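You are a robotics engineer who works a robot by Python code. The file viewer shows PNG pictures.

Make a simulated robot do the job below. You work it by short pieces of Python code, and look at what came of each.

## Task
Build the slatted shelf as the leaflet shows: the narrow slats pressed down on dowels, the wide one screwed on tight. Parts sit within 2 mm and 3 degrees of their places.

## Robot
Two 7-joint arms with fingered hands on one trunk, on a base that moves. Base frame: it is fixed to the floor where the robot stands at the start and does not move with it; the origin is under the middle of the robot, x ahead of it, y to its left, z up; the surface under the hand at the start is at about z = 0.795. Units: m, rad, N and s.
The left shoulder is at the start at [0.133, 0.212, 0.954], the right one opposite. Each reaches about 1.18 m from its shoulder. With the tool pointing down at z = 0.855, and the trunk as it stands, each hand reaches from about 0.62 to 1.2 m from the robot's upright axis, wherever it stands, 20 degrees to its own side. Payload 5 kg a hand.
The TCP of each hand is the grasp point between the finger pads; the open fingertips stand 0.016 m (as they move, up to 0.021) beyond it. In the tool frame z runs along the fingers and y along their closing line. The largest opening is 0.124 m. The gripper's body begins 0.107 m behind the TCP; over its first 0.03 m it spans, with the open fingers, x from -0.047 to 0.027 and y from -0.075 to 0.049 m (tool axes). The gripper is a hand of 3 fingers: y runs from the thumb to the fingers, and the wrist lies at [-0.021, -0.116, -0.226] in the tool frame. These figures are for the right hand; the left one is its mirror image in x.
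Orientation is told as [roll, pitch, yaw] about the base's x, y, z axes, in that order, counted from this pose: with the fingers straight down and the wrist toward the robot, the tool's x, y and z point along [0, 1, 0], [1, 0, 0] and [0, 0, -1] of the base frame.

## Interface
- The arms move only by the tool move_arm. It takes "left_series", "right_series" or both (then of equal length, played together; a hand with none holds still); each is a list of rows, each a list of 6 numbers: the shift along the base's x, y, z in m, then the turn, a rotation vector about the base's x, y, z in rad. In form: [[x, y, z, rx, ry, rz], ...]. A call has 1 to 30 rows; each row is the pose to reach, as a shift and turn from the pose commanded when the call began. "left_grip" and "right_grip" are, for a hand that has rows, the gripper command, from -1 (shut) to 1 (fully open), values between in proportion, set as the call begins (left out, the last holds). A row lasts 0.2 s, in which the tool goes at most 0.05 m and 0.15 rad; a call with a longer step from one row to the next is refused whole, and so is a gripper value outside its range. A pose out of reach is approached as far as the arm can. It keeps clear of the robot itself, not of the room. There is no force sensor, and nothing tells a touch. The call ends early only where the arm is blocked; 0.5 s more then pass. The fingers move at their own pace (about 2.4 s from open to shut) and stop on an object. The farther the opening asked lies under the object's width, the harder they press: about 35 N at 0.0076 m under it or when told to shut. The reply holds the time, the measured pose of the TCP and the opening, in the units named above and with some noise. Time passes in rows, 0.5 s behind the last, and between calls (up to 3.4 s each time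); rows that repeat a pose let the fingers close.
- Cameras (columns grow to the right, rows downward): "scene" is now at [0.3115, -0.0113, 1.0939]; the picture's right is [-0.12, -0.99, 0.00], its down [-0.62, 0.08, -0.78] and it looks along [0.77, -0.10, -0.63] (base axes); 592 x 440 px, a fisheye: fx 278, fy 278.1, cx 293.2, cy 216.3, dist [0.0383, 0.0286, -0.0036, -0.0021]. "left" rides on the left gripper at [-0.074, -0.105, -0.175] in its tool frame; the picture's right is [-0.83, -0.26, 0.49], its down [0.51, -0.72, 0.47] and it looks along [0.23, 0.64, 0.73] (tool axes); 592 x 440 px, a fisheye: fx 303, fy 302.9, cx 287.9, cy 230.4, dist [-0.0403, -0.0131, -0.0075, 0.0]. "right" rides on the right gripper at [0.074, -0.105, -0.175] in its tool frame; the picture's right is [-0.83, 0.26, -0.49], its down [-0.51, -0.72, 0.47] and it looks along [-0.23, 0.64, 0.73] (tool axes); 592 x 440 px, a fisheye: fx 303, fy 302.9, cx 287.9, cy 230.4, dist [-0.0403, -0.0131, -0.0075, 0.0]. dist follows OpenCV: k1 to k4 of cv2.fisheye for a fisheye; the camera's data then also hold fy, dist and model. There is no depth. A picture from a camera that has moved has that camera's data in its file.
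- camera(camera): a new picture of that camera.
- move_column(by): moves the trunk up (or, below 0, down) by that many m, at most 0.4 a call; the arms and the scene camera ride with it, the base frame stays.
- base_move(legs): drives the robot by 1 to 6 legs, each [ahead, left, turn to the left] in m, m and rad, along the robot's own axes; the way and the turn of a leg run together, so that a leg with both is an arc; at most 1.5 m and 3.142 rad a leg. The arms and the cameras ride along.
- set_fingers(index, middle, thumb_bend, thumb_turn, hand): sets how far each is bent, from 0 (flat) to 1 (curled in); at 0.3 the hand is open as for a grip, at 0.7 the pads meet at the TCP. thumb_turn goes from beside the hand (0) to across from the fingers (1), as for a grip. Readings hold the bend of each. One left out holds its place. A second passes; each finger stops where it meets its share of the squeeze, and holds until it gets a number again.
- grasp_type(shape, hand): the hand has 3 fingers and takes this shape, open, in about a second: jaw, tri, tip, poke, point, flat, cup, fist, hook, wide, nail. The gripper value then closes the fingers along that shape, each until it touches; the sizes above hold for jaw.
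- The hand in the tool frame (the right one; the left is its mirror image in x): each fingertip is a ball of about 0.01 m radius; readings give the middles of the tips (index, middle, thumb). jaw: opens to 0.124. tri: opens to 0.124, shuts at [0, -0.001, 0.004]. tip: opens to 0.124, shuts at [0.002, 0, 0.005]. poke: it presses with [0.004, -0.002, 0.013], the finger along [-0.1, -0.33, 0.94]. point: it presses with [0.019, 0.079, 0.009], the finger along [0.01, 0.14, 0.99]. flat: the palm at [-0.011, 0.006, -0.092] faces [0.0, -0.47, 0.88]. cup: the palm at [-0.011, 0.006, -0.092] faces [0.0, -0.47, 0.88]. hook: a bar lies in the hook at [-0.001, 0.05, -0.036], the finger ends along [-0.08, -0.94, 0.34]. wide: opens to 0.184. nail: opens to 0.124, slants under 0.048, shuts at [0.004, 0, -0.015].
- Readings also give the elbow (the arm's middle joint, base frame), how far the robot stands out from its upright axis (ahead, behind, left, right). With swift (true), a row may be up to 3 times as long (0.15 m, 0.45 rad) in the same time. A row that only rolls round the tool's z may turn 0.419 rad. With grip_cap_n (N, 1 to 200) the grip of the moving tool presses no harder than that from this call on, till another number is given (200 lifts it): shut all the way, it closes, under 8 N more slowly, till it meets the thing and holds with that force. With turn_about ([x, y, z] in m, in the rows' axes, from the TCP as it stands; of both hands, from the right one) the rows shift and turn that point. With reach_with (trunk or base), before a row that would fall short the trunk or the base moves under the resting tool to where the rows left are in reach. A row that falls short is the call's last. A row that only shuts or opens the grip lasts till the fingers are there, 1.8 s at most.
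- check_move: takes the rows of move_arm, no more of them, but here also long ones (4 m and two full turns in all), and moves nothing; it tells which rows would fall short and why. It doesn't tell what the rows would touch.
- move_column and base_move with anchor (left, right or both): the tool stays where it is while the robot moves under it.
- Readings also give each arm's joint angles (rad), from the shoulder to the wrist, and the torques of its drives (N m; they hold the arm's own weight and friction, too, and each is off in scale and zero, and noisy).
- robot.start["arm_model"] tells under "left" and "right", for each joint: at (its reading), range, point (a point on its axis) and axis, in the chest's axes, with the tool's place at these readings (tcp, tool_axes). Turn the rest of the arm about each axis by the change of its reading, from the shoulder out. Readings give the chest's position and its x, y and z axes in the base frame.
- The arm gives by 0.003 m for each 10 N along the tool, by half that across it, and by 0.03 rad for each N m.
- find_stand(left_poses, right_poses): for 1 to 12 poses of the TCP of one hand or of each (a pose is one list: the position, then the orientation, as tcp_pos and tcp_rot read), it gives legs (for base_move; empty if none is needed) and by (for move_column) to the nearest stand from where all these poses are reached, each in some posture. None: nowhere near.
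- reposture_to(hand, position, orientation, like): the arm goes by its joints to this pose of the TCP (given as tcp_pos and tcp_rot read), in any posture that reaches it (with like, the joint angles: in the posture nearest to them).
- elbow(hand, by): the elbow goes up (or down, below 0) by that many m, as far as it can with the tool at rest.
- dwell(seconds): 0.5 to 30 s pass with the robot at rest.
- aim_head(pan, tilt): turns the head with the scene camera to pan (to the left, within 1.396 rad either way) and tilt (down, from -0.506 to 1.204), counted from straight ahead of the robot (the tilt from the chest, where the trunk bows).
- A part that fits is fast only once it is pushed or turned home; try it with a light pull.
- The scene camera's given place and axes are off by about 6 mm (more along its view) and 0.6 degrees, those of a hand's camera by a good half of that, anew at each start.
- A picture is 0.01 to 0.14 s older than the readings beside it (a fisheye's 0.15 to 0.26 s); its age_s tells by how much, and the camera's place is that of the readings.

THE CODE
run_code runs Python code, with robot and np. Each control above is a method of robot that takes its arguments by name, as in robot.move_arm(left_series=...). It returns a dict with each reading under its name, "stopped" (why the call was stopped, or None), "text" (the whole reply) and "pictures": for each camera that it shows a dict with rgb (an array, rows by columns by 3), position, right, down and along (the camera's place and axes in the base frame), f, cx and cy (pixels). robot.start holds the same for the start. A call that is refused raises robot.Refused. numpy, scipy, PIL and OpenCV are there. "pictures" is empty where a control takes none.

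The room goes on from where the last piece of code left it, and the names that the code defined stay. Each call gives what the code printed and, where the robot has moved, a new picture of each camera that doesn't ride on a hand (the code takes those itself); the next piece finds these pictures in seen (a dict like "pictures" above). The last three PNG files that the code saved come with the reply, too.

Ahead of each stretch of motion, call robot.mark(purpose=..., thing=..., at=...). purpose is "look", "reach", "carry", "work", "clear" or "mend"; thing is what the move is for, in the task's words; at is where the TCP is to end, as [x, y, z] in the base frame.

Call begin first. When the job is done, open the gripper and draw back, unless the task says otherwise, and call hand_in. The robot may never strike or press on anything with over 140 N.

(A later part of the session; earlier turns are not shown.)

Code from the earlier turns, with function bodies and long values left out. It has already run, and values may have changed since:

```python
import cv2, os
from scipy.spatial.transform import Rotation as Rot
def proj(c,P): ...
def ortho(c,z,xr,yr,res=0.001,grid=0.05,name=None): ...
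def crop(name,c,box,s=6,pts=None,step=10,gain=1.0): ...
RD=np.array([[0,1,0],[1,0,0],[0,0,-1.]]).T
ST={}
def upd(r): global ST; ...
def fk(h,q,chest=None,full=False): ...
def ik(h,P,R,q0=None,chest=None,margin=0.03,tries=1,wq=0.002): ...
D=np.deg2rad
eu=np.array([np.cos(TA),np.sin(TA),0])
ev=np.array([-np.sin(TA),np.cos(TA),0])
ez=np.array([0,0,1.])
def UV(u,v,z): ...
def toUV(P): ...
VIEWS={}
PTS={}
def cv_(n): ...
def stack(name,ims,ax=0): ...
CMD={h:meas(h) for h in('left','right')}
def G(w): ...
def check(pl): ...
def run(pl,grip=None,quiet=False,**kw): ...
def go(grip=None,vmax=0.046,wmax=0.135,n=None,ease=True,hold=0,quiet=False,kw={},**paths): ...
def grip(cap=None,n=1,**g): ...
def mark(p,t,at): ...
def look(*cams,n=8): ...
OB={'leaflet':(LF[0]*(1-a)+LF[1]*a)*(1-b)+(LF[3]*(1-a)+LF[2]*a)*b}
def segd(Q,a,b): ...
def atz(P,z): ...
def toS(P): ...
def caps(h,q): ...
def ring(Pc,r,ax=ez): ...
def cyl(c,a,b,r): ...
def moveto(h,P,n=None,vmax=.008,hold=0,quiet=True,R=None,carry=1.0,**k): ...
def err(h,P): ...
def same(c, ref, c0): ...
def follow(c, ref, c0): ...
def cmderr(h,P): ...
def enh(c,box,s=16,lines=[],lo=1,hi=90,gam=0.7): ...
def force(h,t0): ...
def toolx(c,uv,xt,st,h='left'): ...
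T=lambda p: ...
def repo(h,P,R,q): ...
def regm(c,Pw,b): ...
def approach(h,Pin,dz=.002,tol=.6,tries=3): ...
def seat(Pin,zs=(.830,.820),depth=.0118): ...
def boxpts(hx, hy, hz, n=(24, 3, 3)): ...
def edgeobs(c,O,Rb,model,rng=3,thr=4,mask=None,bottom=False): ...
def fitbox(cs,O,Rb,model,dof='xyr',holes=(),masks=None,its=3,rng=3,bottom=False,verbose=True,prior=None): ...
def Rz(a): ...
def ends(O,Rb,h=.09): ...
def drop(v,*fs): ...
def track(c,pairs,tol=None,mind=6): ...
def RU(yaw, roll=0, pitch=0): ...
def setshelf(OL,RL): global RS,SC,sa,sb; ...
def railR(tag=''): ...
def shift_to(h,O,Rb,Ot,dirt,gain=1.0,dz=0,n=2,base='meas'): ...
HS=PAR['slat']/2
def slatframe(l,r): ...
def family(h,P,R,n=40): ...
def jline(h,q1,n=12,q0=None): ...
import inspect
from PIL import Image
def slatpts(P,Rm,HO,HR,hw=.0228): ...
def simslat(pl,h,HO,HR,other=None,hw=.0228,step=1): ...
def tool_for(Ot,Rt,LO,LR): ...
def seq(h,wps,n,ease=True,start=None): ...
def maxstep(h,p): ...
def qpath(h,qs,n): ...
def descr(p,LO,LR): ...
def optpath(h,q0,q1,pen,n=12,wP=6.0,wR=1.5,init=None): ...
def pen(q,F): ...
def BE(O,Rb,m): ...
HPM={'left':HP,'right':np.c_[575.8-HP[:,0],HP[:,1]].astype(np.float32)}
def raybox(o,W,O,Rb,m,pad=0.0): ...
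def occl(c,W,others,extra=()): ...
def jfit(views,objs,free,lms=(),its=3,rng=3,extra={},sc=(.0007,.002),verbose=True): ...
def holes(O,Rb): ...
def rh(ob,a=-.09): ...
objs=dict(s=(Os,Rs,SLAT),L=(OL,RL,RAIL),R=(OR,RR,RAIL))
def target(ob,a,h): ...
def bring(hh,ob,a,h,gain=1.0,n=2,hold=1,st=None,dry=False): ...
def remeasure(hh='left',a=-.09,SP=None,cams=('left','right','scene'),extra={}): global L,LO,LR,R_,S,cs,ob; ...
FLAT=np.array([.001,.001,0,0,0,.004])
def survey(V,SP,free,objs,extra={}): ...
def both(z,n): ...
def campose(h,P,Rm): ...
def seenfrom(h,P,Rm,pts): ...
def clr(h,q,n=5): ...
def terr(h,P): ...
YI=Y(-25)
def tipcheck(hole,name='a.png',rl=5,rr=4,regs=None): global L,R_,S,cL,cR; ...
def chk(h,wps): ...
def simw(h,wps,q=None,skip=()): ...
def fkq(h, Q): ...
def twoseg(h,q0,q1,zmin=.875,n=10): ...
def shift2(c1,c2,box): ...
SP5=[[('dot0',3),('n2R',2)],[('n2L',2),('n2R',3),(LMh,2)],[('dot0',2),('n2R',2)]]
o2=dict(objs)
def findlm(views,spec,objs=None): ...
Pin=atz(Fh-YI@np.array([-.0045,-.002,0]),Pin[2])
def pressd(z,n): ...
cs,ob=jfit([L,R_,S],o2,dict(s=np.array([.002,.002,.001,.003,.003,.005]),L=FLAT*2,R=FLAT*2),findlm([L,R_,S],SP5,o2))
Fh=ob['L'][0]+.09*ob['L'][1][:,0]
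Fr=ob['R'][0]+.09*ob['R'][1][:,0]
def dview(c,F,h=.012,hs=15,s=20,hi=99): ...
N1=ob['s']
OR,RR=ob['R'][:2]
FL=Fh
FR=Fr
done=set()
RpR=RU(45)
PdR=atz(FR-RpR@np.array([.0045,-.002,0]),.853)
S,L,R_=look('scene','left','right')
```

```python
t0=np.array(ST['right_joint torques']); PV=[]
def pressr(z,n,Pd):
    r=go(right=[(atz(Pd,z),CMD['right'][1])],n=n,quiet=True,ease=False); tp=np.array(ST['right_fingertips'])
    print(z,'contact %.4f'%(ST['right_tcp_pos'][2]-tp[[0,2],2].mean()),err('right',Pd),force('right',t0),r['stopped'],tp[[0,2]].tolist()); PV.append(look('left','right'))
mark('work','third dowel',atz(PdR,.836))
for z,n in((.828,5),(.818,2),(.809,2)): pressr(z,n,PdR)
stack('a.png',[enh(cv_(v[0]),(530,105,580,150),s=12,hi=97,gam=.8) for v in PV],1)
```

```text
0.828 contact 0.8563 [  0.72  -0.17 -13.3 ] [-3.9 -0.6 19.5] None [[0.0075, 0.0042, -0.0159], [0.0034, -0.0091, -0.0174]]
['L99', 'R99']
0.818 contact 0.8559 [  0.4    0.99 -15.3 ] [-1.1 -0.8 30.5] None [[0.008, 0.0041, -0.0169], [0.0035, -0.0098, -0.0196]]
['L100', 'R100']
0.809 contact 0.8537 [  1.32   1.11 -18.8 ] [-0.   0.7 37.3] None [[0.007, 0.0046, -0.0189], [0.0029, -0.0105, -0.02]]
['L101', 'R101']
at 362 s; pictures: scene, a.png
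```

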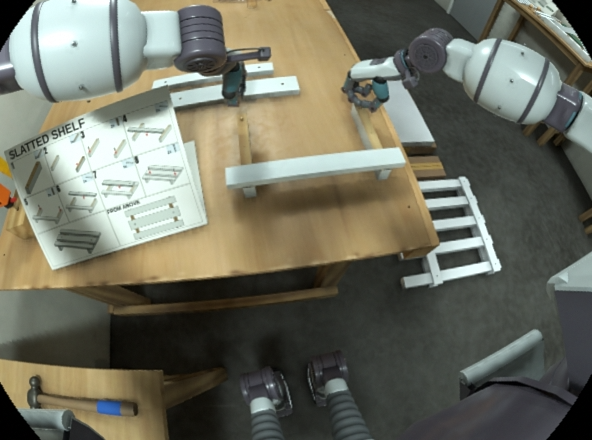

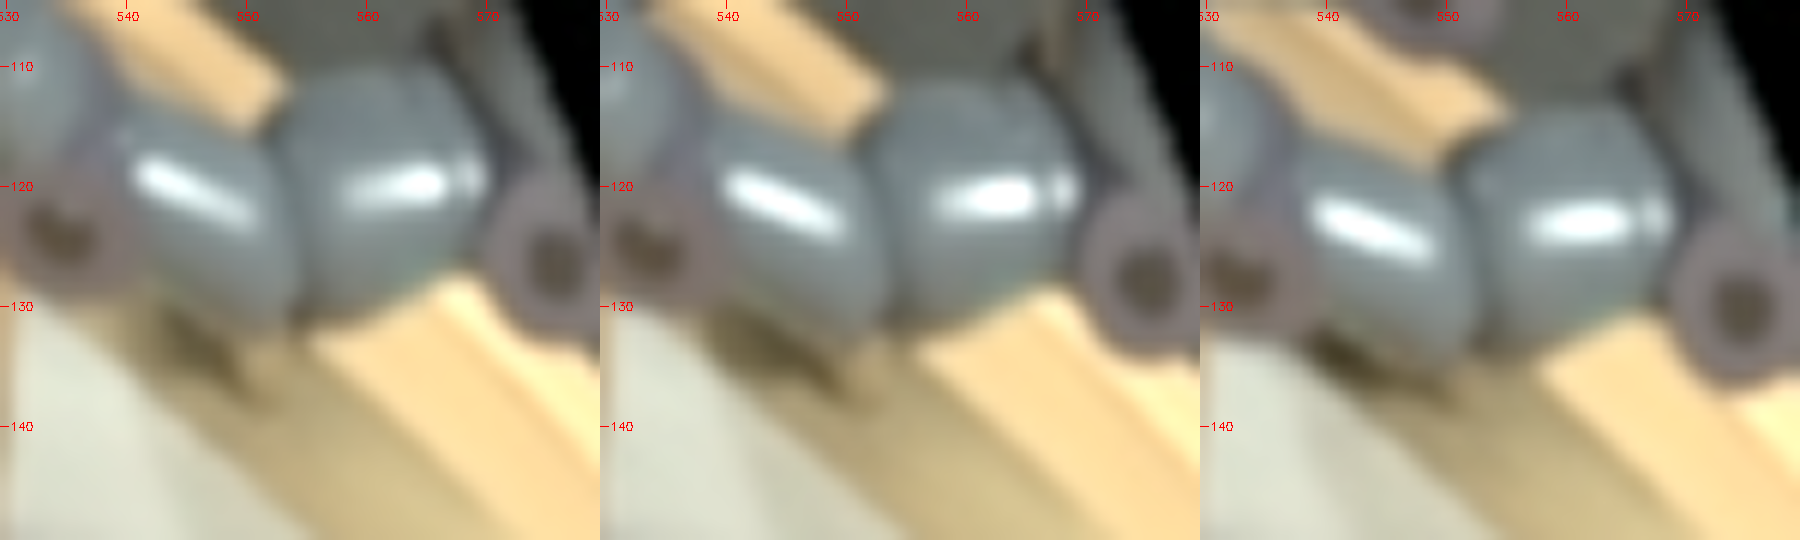

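```python
def jz(h):
    P,Rm,pts,ax=fk(h,ST[h+'_joint angles'],full=True); return np.array([np.cross(ax[i],P-pts[i]) for i in range(7)])
print(np.round(jz('right')@np.stack([eu,ev,ez],1),3))
for v in PV: print(np.round(np.array(v[1]['st']['right_joint torques'])-t0,1),v[1]['st']['right_tcp_pos'][2],np.round(np.degrees(v[1]['st']['right_tcp_rot']),2))
for n in('R93','R94','R95','R96'): print(np.round(np.array(VIEWS[n]['st']['left_joint torques'])-np.array(VIEWS['L92']['st']['left_joint torques']),1),VIEWS[n]['st']['left_tcp_pos'][2])
print(np.round(jz('left')@np.stack([eu,ev,ez],1),3))
```

```text
[[ 0.369  0.046  0.636]
 [-0.022 -0.74   0.049]
 [ 0.327  0.071  0.56 ]
 [-0.348  0.472  0.101]
 [-0.135  0.151  0.025]
 [ 0.168  0.15   0.117]
 [-0.019  0.043  0.013]]
[-9.2 -4.3 -9.1 -3.8 -0.9 -2.1 -0.4] 0.8397 [-0.06 -0.23 22.86]
[-17.   -7.  -14.5  -4.2  -1.   -4.2  -0.4] 0.8377 [ 0.06 -0.46 22.92]
[-21.2  -7.2 -18.8  -4.9  -1.4  -5.6  -0.6] 0.8342 [ 0.06 -0.69 22.98]
[-15.7   0.8 -12.9   0.7   1.8  -0.7  -0.4] 0.8509
[-33.4  -0.6 -26.6  -0.8   2.8  -0.3  -0.5] 0.8397
[-38.2  -2.  -29.6  -0.6   3.2  -0.3  -0.6] 0.8363
[-44.6  -2.6 -35.5   1.    4.3  -0.2  -0.6] 0.8348
[[ 0.3    0.038  0.656]
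 [ 0.152  0.612  0.042]
 [ 0.159 -0.344  0.526]
 [-0.508 -0.289 -0.068]
 [-0.193 -0.03  -0.096]
 [-0.006 -0.249  0.027]
 [ 0.015 -0.044  0.013]]
at 362 s; pictures: none, as the robot has not moved
```

```python
pressr(.803,2,PdR)
for a,b in zip(PV,PV[1:]): print(shift2(a[0],b[0],(540,114,568,132)),shift2(a[0],b[0],(520,140,560,175)),shift2(a[1],b[1],(150,290,250,360)))
stack('a.png',[enh(cv_(v[0]),(530,105,580,150),s=9,hi=97,gam=.8) for v in PV],1)
```

```text
0.803 contact 0.8525 [  1.66   1.34 -19.3 ] [-1.8 -0.4 45.1] None [[0.007, 0.0034, -0.0175], [0.0029, -0.0105, -0.02]]
['L102', 'R102']
[-0.79  0.99] [-0.49 -0.05] [0.21 0.55]
[-0.99  2.14] [-0.34  0.14] [0.3  0.02]
[-0.45  0.36] [-0.51  0.1 ] [0.04 0.52]
at 367 s; pictures: scene, a.png
```

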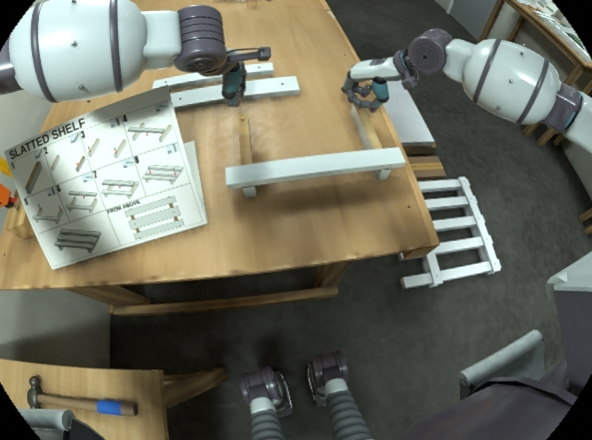

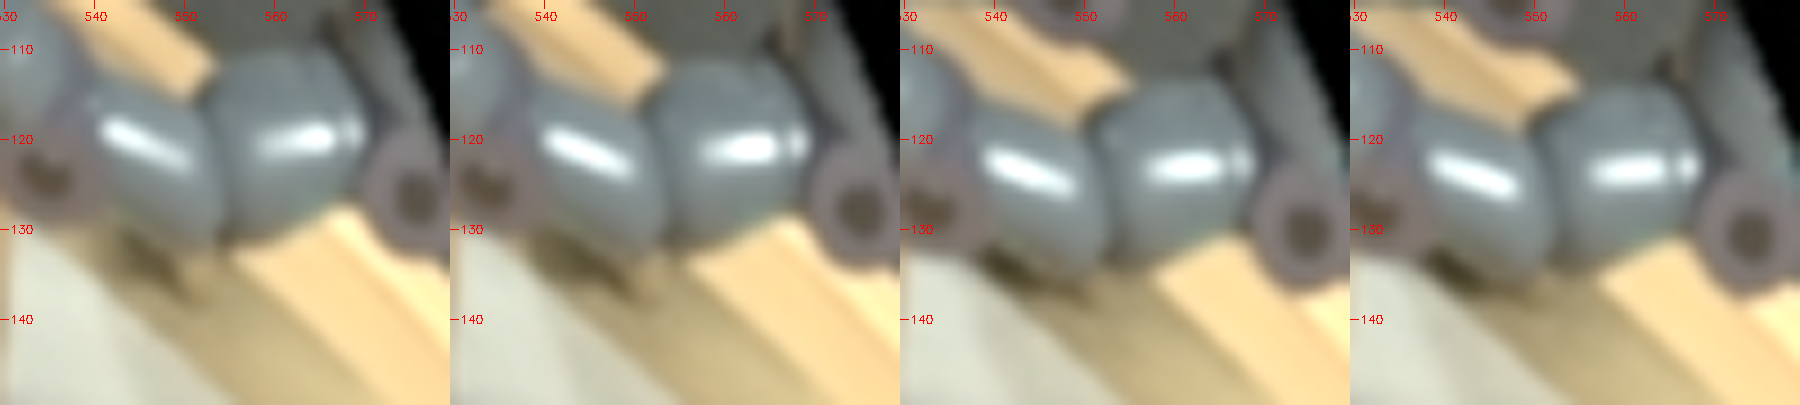

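```python
mark('clear','third dowel',atz(PdR,.90))
go(right=[(atz(PdR,.90),RpR)],n=5,hold=1,quiet=True)
S,L,R_=look('scene','left','right')
print([n for n in VIEWS if n[1:] in [str(i) for i in range(28,56)]])
def topbase(c,F,h=.011,hs=14,s=20,hi=99.5):
    u,v=np.round(proj(c,F+[0,0,h/2])).astype(int); b=(u-hs,v-hs,u+hs,v+hs)
    d=proj(c,F+[0,0,.010])-proj(c,F); print(c['name'],'px per 10 mm',np.round(d,2),'base',np.round(proj(c,F),1))
    return enh(c,b,s=s,hi=hi,gam=.8)
NL0=SC+.001*(-90*sa+154.68*sb); NR0=SC+.001*(-90.06*sa-154.97*sb)
stack('a.png',[np.concatenate([topbase(cv_(L),FR),topbase(cv_(VIEWS['L97']),FR),topbase(cv_(VIEWS['R97']),FL)],1),np.concatenate([topbase(cv_(VIEWS['R82']),FR),topbase(cv_(VIEWS['R36']),NR0),topbase(cv_(VIEWS['R46']),NL0)],1)],0)
stack('b.png',[topbase(cv_(VIEWS[n]),NR0,h=.02,hs=20,s=14) for n in('R32','R33','R34')],1)
```

```text
['S103', 'L103', 'R103']
['S28', 'L28', 'R28', 'S29', 'L29', 'R29', 'S30', 'L30', 'R30', 'R31', 'S32', 'L32', 'R32', 'S33', 'L33', 'R33', 'S34', 'L34', 'R34', 'S35', 'L35', 'R35', 'S36', 'L36', 'R36', 'R37', 'R38', 'S39', 'R39', 'L40', 'L41', 'L42', 'S43', 'R43', 'S44', 'L44', 'R44', 'S45', 'L45', 'R45', 'S46', 'L46', 'R46', 'S47', 'L47', 'R47', 'S48', 'L48', 'R48', 'S49', 'L49', 'R49', 'S50', 'L50', 'R50', 'S51', 'L51', 'R51', 'S52', 'R52', 'S53', 'L53', 'R53', 'S54', 'L54', 'R54', 'S55', 'L55', 'R55']
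L103 px per 10 mm [ 0.78 -6.39] base [552.2 137.2]
L97 px per 10 mm [ 0.78 -6.41] base [552.6 137.6]
R97 px per 10 mm [-0.07 -7.09] base [ 77.  145.4]
R82 px per 10 mm [ 3.45 -6.39] base [226.2 134.6]
R36 px per 10 mm [ 2.26 -5.93] base [179.1  76.9]
R46 px per 10 mm [ 2.42 -6.15] base [189.6 104.2]
R32 px per 10 mm [ 2.26 -5.93] base [179.5  77.4]
R33 px per 10 mm [ 2.26 -5.93] base [179.6  77.4]
R34 px per 10 mm [ 2.27 -5.93] base [179.4  77.4]
at 371 s; pictures: scene, a.png, b.png
```

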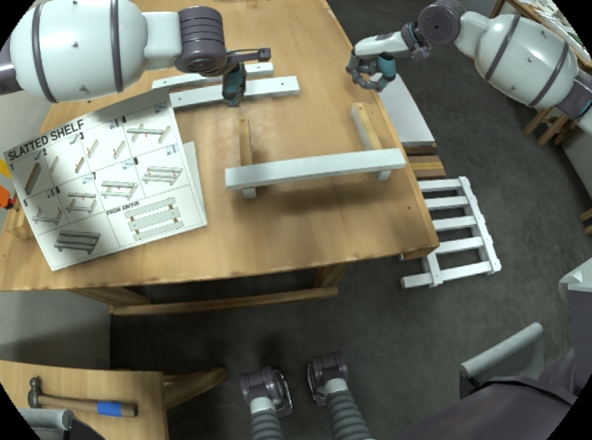

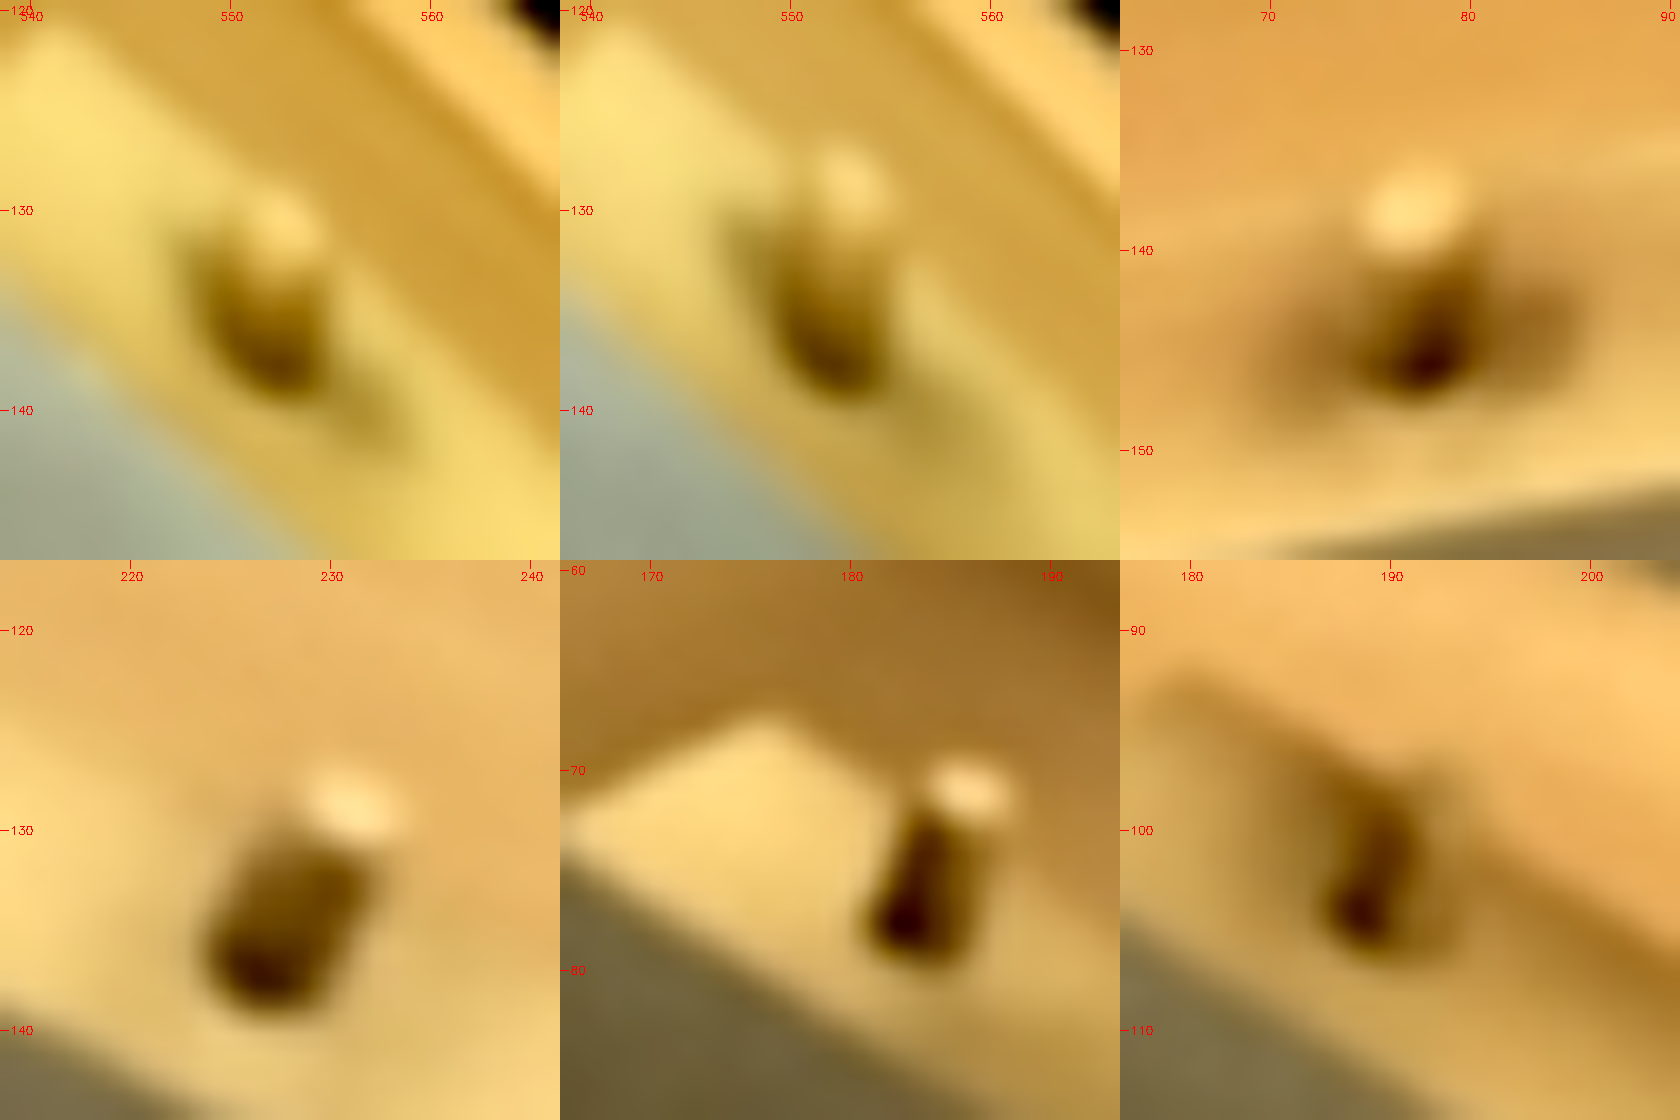

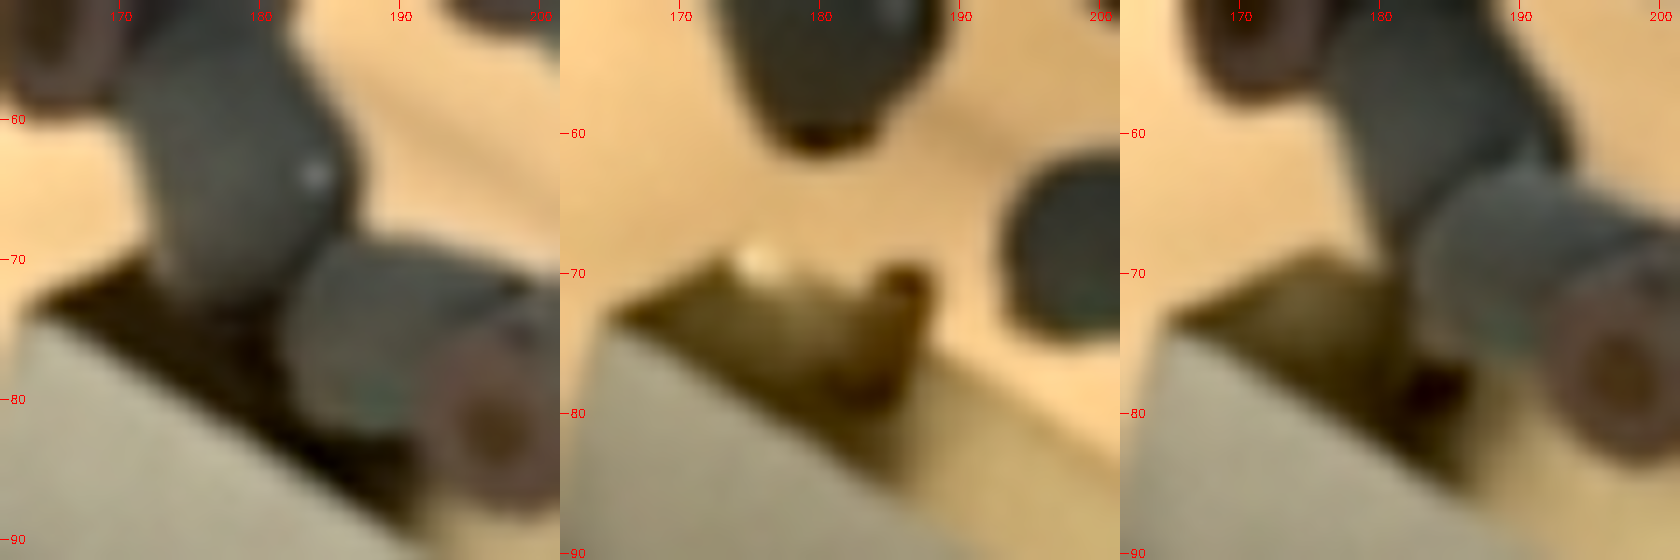

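```python
res=[]
for n,c in VIEWS.items():
    try: cc=cv_(c)
    except Exception: continue
    num=int(''.join(ch for ch in n if ch.isdigit()) or 0)
    for k in('n1L','n1R','n2L','n2R','wL','wR'):
        if k.startswith('n1') and num>47: continue
        p_=PTS[k]; d=p_-cc['position']; uv=proj(cc,p_); ang=np.degrees(np.arccos(-d[2]/np.linalg.norm(d)))
        if 8<uv[0]<584 and 8<uv[1]<432 and ang<40 and (c['cam']=='scene' or cv2.pointPolygonTest(HPM[c['cam']],(float(uv[0]),float(uv[1])),True)<0): res.append((round(ang),round(np.linalg.norm(d),2),n,k,np.round(uv).tolist()))
print(sorted(res)[:25])
LC=OB['leaflet'].mean(0); out=[]
for n,c in VIEWS.items():
    if c.get('cam')=='scene': continue
    d=np.linalg.norm(OB['leaflet']-c['position'],axis=1); uv=proj(c,OB['leaflet']); ok=(uv[:,0]>0)&(uv[:,0]<592)&(uv[:,1]>0)&(uv[:,1]<440)
    if ok.mean()>.3 and toUV(c['position'])[0]<.85: out.append((round(float(d[ok].min()),2),round(float(ok.mean()),2),n))
print(sorted(out)[:25]); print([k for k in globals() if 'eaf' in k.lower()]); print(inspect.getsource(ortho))
```

```text
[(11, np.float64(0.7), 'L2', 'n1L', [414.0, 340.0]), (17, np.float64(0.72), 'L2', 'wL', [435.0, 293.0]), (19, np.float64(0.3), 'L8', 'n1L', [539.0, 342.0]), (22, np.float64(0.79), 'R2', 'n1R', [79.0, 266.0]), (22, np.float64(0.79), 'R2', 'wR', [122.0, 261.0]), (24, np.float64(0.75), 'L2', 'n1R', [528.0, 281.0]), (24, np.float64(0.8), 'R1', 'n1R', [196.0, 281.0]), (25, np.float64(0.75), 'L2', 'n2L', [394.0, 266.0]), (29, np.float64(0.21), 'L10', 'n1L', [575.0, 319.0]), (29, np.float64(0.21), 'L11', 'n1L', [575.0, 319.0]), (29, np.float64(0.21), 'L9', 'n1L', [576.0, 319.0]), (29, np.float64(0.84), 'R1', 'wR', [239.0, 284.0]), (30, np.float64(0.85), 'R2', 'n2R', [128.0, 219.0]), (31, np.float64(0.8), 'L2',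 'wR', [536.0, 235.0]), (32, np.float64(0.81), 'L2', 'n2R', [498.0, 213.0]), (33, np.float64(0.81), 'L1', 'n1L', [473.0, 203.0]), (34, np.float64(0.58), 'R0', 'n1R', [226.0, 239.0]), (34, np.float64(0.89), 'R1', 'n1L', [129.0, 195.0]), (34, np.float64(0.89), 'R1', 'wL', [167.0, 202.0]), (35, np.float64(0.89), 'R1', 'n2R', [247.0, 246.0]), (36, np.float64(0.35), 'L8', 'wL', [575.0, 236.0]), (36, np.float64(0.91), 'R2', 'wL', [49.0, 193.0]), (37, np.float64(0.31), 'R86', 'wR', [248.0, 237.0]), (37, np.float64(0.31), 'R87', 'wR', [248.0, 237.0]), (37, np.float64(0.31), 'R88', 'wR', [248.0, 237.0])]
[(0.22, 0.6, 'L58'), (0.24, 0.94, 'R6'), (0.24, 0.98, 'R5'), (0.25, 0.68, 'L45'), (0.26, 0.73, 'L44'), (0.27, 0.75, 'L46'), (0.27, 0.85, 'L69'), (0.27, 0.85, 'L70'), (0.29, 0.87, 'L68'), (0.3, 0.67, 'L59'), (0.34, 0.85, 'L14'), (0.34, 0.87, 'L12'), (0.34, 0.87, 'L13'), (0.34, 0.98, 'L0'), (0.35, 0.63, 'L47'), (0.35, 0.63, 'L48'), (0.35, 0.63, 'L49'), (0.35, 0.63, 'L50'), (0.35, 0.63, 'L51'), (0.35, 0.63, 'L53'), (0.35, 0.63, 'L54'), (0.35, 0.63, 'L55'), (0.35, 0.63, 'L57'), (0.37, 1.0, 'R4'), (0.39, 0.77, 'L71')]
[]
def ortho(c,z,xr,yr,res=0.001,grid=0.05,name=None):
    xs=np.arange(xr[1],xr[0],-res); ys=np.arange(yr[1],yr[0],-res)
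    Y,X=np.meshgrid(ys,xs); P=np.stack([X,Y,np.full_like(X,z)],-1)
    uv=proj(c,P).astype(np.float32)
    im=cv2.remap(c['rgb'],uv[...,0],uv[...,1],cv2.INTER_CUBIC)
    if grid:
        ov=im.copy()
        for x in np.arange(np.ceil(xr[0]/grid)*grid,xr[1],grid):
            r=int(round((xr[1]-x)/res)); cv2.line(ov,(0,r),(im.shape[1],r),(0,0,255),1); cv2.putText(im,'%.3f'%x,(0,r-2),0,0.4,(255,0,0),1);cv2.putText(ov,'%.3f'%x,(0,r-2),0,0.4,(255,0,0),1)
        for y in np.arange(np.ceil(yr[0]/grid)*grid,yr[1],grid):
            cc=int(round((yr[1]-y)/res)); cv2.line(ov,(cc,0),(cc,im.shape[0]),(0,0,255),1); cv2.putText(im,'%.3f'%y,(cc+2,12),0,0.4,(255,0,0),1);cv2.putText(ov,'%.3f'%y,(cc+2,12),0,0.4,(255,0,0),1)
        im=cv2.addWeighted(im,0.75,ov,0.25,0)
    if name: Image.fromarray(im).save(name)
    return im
at 371 s; pictures: none, as the robot has not moved
```

```python
ims=[]
for n in('L8','L9','L10'):
    c=cv_(VIEWS[n]); u,v=np.round(proj(c,PTS['n1L'])).astype(int); hs=12; u=min(u,591-hs)
    ims.append(enh(c,(u-hs,v-hs,u+hs,v+hs),s=24,lo=0,hi=16,gam=.8,lines=[ring(PTS['n1L'],.0037,ez),ring(PTS['n1L']-[0,0,.010],.0037,ez),ring(PTS['n1L']-[0,0,.015],.0037,ez)][:1]))
    print(n,proj(c,PTS['n1L']),proj(c,PTS['n1L']-[0,0,.01]))
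stack('a.png',ims,1)
Image.fromarray(np.hstack([VIEWS['R5']['rgb'],VIEWS['R6']['rgb']])).resize((1776,660),Image.BICUBIC).save('b.png')
Image.fromarray(np.hstack([VIEWS['L0']['rgb'],VIEWS['R4']['rgb']])).resize((1776,660),Image.BICUBIC).save('c.png')
```

```text
L8 [538.8081 342.0202] [536.0942 343.6021]
L9 [575.8022 319.1285] [570.9788 322.7245]
L10 [575.3949 319.1852] [570.529 322.801]
at 371 s; pictures: a.png, b.png, c.png
```

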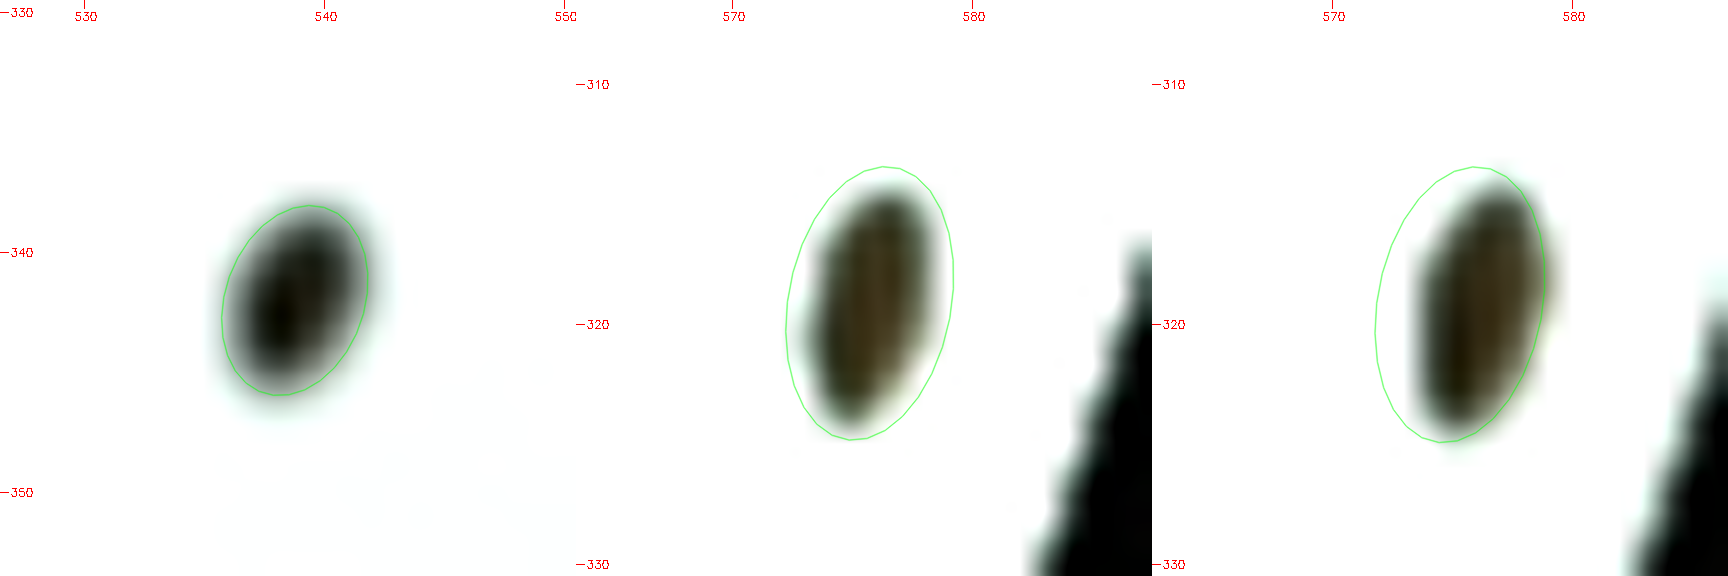

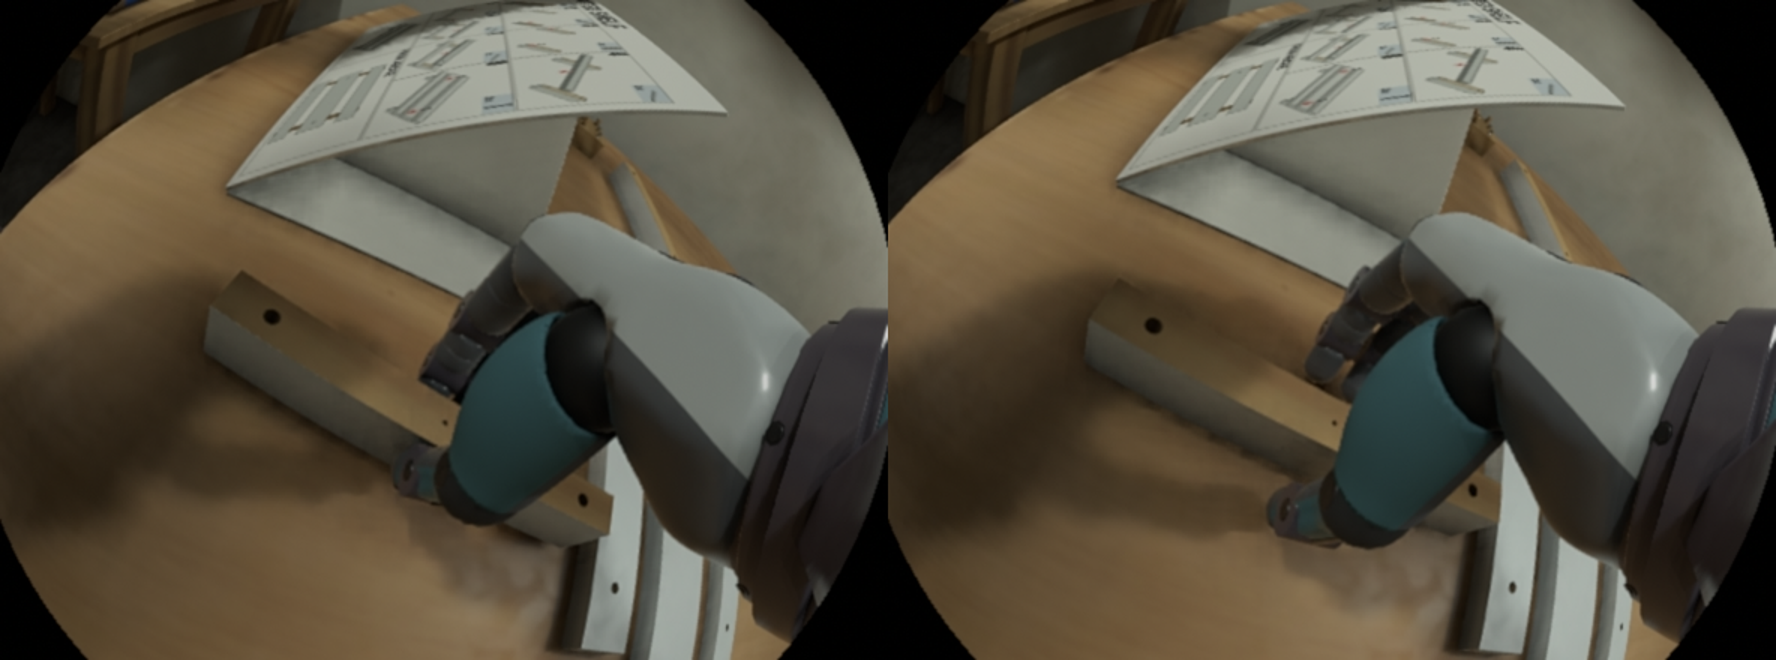

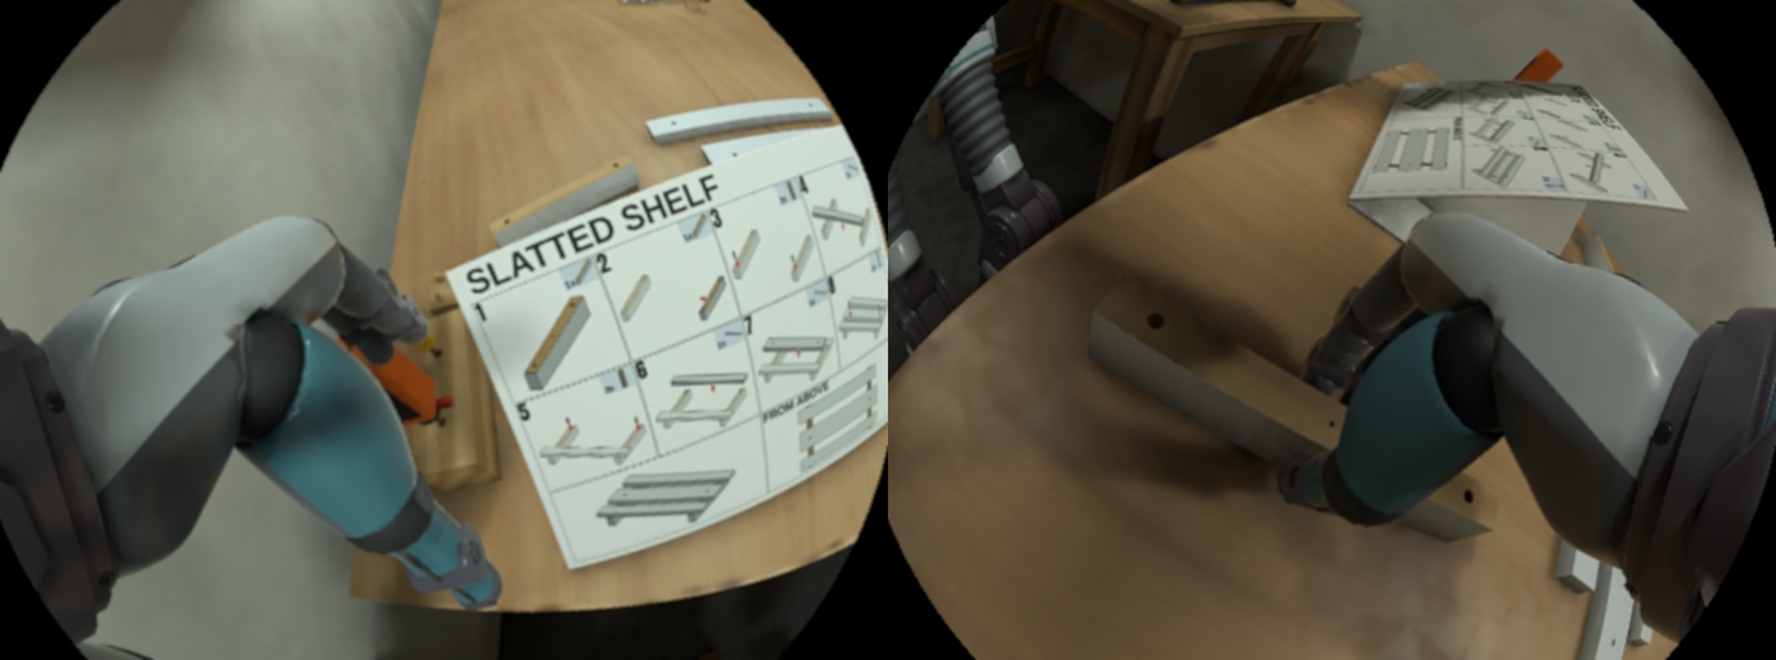

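```python
RhR=RU(90,0,0); RhR=Rot.from_rotvec(ev*D(15)).as_matrix()@RhR
hold=OR+.005*RR[:,0]; Phold=hold+[0,0,.0105]-RhR@np.array([.004,-.002,-.0155])
print(toUV(Phold),toUV(RhR[:,2]))
hr=N1[0]-HS*N1[1][:,0]; Rmid=Rz(np.arctan2(N1[1][1,0],N1[1][0,0])-np.pi/2)@RD; Ppull=atz(hr-Rmid@np.array([.002,0,0]),.8556); print(toUV(Ppull))
rr=seq('right',[(UV(.92,-.25,.895),Rot.from_rotvec(ev*D(9)).as_matrix()@RU(72)),(Phold+[0,0,.03],RhR),(Phold+[0,0,.004],RhR)],12)
ll=seq('left',[(UV(.86,.0,.935),YI),(UV(.78,-.15,.925),Rmid),(atz(Ppull,.90),Rmid),(atz(Ppull,.885),Rmid)],12)
pl=dict(left=ll,right=rr); print(maxstep('left',ll),maxstep('right',rr)); check(pl)
def handdist(pl):
    ql=np.array(ST['left_joint angles']); qr=np.array(ST['right_joint angles']); out=[]
    for i in range(len(next(iter(pl.values())))):
        if 'left' in pl: ql,e=ik('left',*pl['left'][i],ql,margin=0,wq=.001)
        if 'right' in pl: qr,e=ik('right',*pl['right'][i],qr,margin=0,wq=.001)
        A=caps('left',ql); B=caps('right',qr)
        out.append(min((segd(np.linspace(a,b,12),c,d)-r1-r2,k1,k2) for k1,(a,b,r1) in A.items() for k2,(c,d,r2) in B.items()))
    print(['%.0f %s/%s'%(d*1e3,a,b) for d,a,b in out]); return ql,qr
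print(handdist(dict(left=ll+[(Ppull,Rmid)],right=rr+[rr[-1]])))
```

```text
[ 0.8547 -0.2489  0.8294] [-0.2588 -0.     -0.9659]
[ 0.7599 -0.2565  0.8556]
(np.float64(0.038601820811225596), np.float64(0.019265534844723882)) (np.float64(0.02470856196253999), np.float64(0.08602532517995792))
every row is in reach
left fingertips at the last pose, as now bent (base frame): [[0.61, -0.534, 0.9], [0.61, -0.51, 0.954], [0.601, -0.522, 0.902]]
right fingertips at the last pose, as now bent (base frame): [[0.698, -0.545, 0.85], [0.726, -0.566, 0.896], [0.699, -0.559, 0.85]]
['214 fing/fing', '194 fing/fing', '171 fing/fing', '148 fing/fing', '125 fing/fing', '101 fing/fing', '76 fing/fing', '45 fing/fing', '17 fing/fing', '13 fing/fing', '24 fing/fing', '23 fing/fing', '16 fing/fing']
(array([ 2.162 , -0.1452, -1.8986,  1.8547,  0.9405, -1.4849,  2.0387]), array([ 1.6226,  1.1457, -1.3057,  1.6825,  2.0537, -1.2637, -0.9936]))
at 373 s; pictures: scene
```

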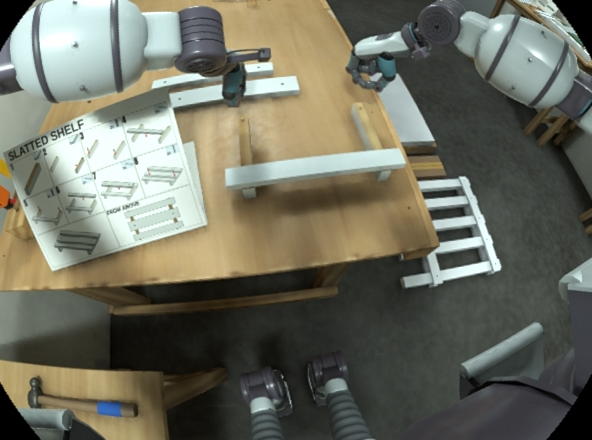

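```python
hold=OR+.011*RR[:,0]; Phold=hold+[0,0,.0105]-RhR@np.array([.004,-.002,-.0155])
mark('reach','first narrow slat',Ppull)
upd(robot.grasp_type(shape='jaw',hand='left'))
rr=seq('right',[(UV(.925,-.25,.895),Rot.from_rotvec(ev*D(9)).as_matrix()@RU(72)),(Phold+[0,0,.03],RhR),(Phold+[0,0,.004],RhR)],13)
ll=seq('left',[(UV(.84,.01,.935),YI),(UV(.765,-.13,.92),Rmid),(atz(Ppull,.895),Rmid),(atz(Ppull,.88),Rmid)],13)
run(dict(left=ll,right=rr),dict(left=G(.060)),grip_cap_n=200); print(ST['left_fingertips'])
go(left=[(Ppull,Rmid)],right=[(Phold-[0,0,.002],RhR)],n=3,hold=1); print(ST['left_fingertips'])
S,L,R_=look('scene','left','right')
Image.fromarray(np.hstack([L['rgb'],R_['rgb']])).resize((1776,660),Image.BICUBIC).save('a.png')
```

```text
left t 377.4 uv [ 0.7599 -0.2561  0.8816] rpy [ -0.06  -0.06 -20.11] err mm [0.  0.4 1.6] mrad [-1.  -1.  -0.6] w 0.0581 
   q [ 2.019 -0.093 -1.73   1.868  0.845 -1.656  1.897] elbow uv [0.7307 0.1933 1.1641] tq [49.76 -2.17 26.18  1.39 -1.36 -0.25  0.35]
right t 377.4 uv [ 0.8602 -0.2472  0.8325] rpy [14.95  0.06 67.95] err mm [-0.5  1.5 -0.9] mrad [-1.  -0.8 -0.8] w 0.0 
   q [ 1.644  1.138 -1.318  1.665  2.059 -1.269 -0.998] elbow uv [ 0.5686 -0.5928  1.113 ] tq [23.4  14.73 13.56  3.55  1.51  0.24  0.17]
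[[-0.0079, 0.0392, 0.0049], [0.0154, 0.0398, 0.0052], [0.0003, -0.0414, 0.0033]]
left t 378.6 uv [ 0.7589 -0.2563  0.8548] rpy [ -0.06  -0.11 -20.11] err mm [-1.   0.3 -0.8] mrad [-0.9 -2.  -0.6] w 0.0581 
   q [ 1.881 -0.08  -1.684  1.855  0.719 -1.717  1.826] elbow uv [0.7222 0.1981 1.1026] tq [50.51 -6.75 25.78  4.01 -1.33 -0.21  0.39]
right t 378.6 uv [ 0.8588 -0.2489  0.8304] rpy [14.84  0.06 67.95] err mm [-1.9 -0.2  3. ] mrad [-1.  -2.8 -0.8] w 0.0 
   q [ 1.641  1.136 -1.319  1.663  2.058 -1.264 -1.002] elbow uv [ 0.5692 -0.5964  1.1107] tq [23.35 14.75 12.86  4.01  0.91  0.55  0.04]
[[-0.0079, 0.0392, 0.0049], [0.0154, 0.0398, 0.0052], [0.0003, -0.0414, 0.0033]]
['S104', 'L104', 'R104']
at 381 s; pictures: scene, a.png
```

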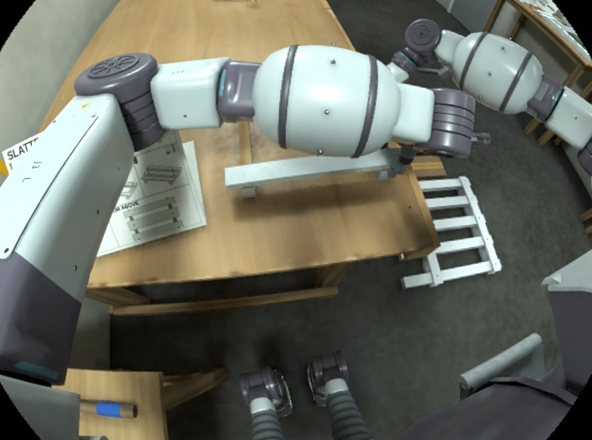

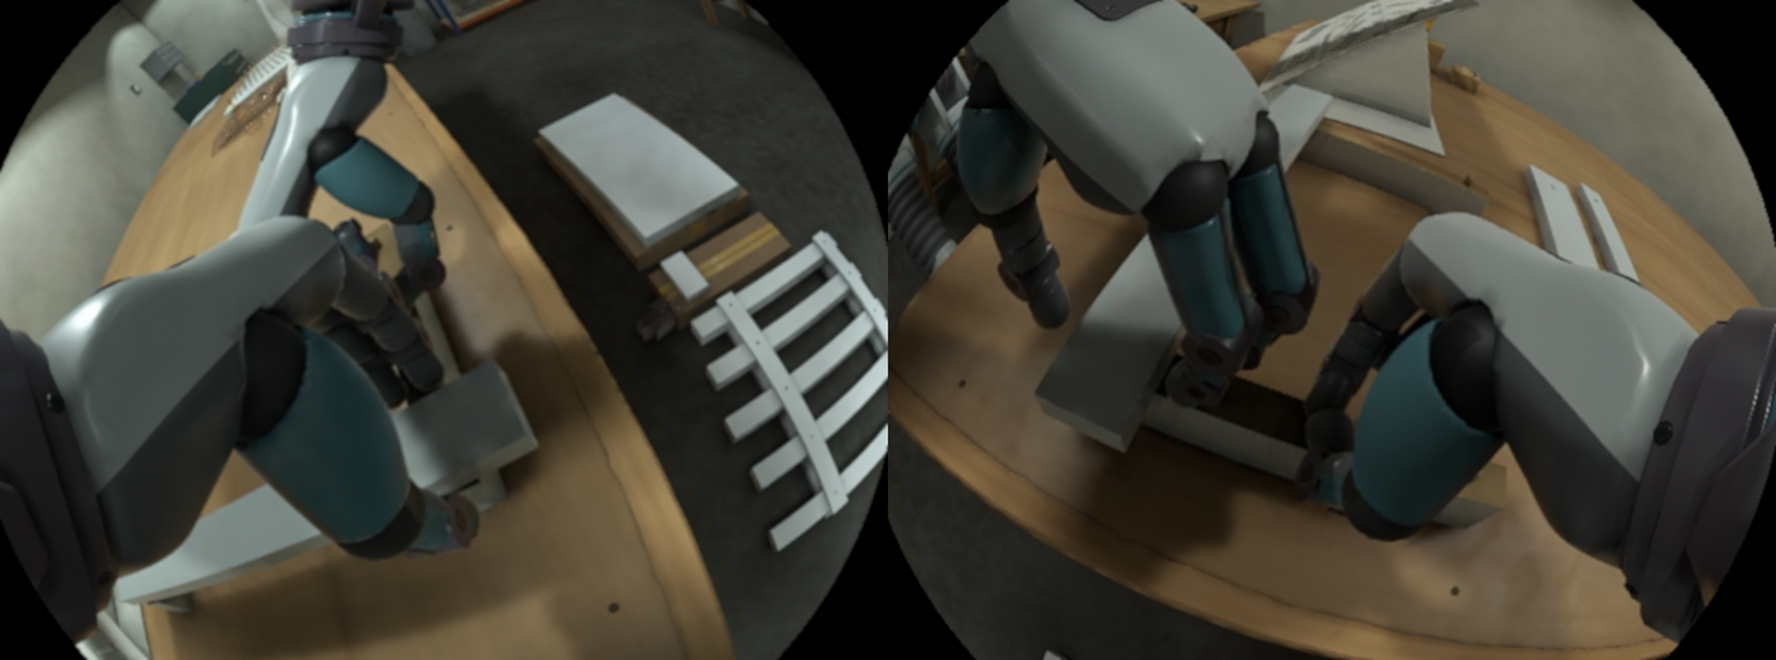

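```python
grip(cap=200,left=-1); print(ST['left_fingertips'])
mark('work','first narrow slat',Ppull+[0,0,.002])
go(right=[(Phold-[0,0,.016],RhR)],n=3,hold=1,ease=False,quiet=True); print('right',err('right',Phold))
PV=[look('left','right')]; t0=np.array(ST['left_joint torques']); print(err('left',Ppull))
for dz in(.004,.008):
    go(left=[(Ppull+[0,0,dz],Rmid)],n=2,hold=1,ease=False,quiet=True); print(dz,err('left',Ppull),force('left',t0),ST['left_fingertips'],err('right',Phold))
    PV.append(look('left','right'))
stack('a.png',[np.concatenate([crop(None,v[0],(290,280,370,360),7,gain=2.2) for v in PV],1),np.concatenate([crop(None,v[1],(130,230,210,310),7,gain=2.5) for v in PV],1)],0)
```

```text
left t 384.9 uv [ 0.7591 -0.2561  0.8548] rpy [ -0.06  -0.11 -20.11] err mm [-0.7  0.5 -0.8] mrad [-0.9 -2.  -0.6] w 0.0378 
   q [ 1.881 -0.08  -1.684  1.857  0.719 -1.717  1.826] elbow uv [0.7222 0.1981 1.1026] tq [49.42 -8.21 26.23  4.46 -0.85 -0.21  0.23]
[[-0.0095, 0.0303, 0.0049], [0.0155, 0.03, 0.0052], [-0.0001, -0.0288, 0.0035]]
right [ 0.34  0.89 -0.11]
['L105', 'R105']
[-1.15  0.44 -0.5 ]
0.004 [-1.09  1.74  1.  ] [  0.8   0.4 -13.8] [[-0.0089, 0.0297, 0.0046], [0.0163, 0.0311, 0.0055], [-0.0002, -0.0286, 0.003]] [ 0.43  1.24 -0.11]
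['L106', 'R106']
0.008 [-0.29  1.29  1.3 ] [ -0.9   2.4 -23.8] [[-0.0089, 0.0297, 0.0046], [0.0163, 0.0311, 0.0055], [0.0002, -0.0296, 0.0032]] [0.61 1.31 0.09]
['L107', 'R107']
at 388 s; pictures: scene, a.png
```

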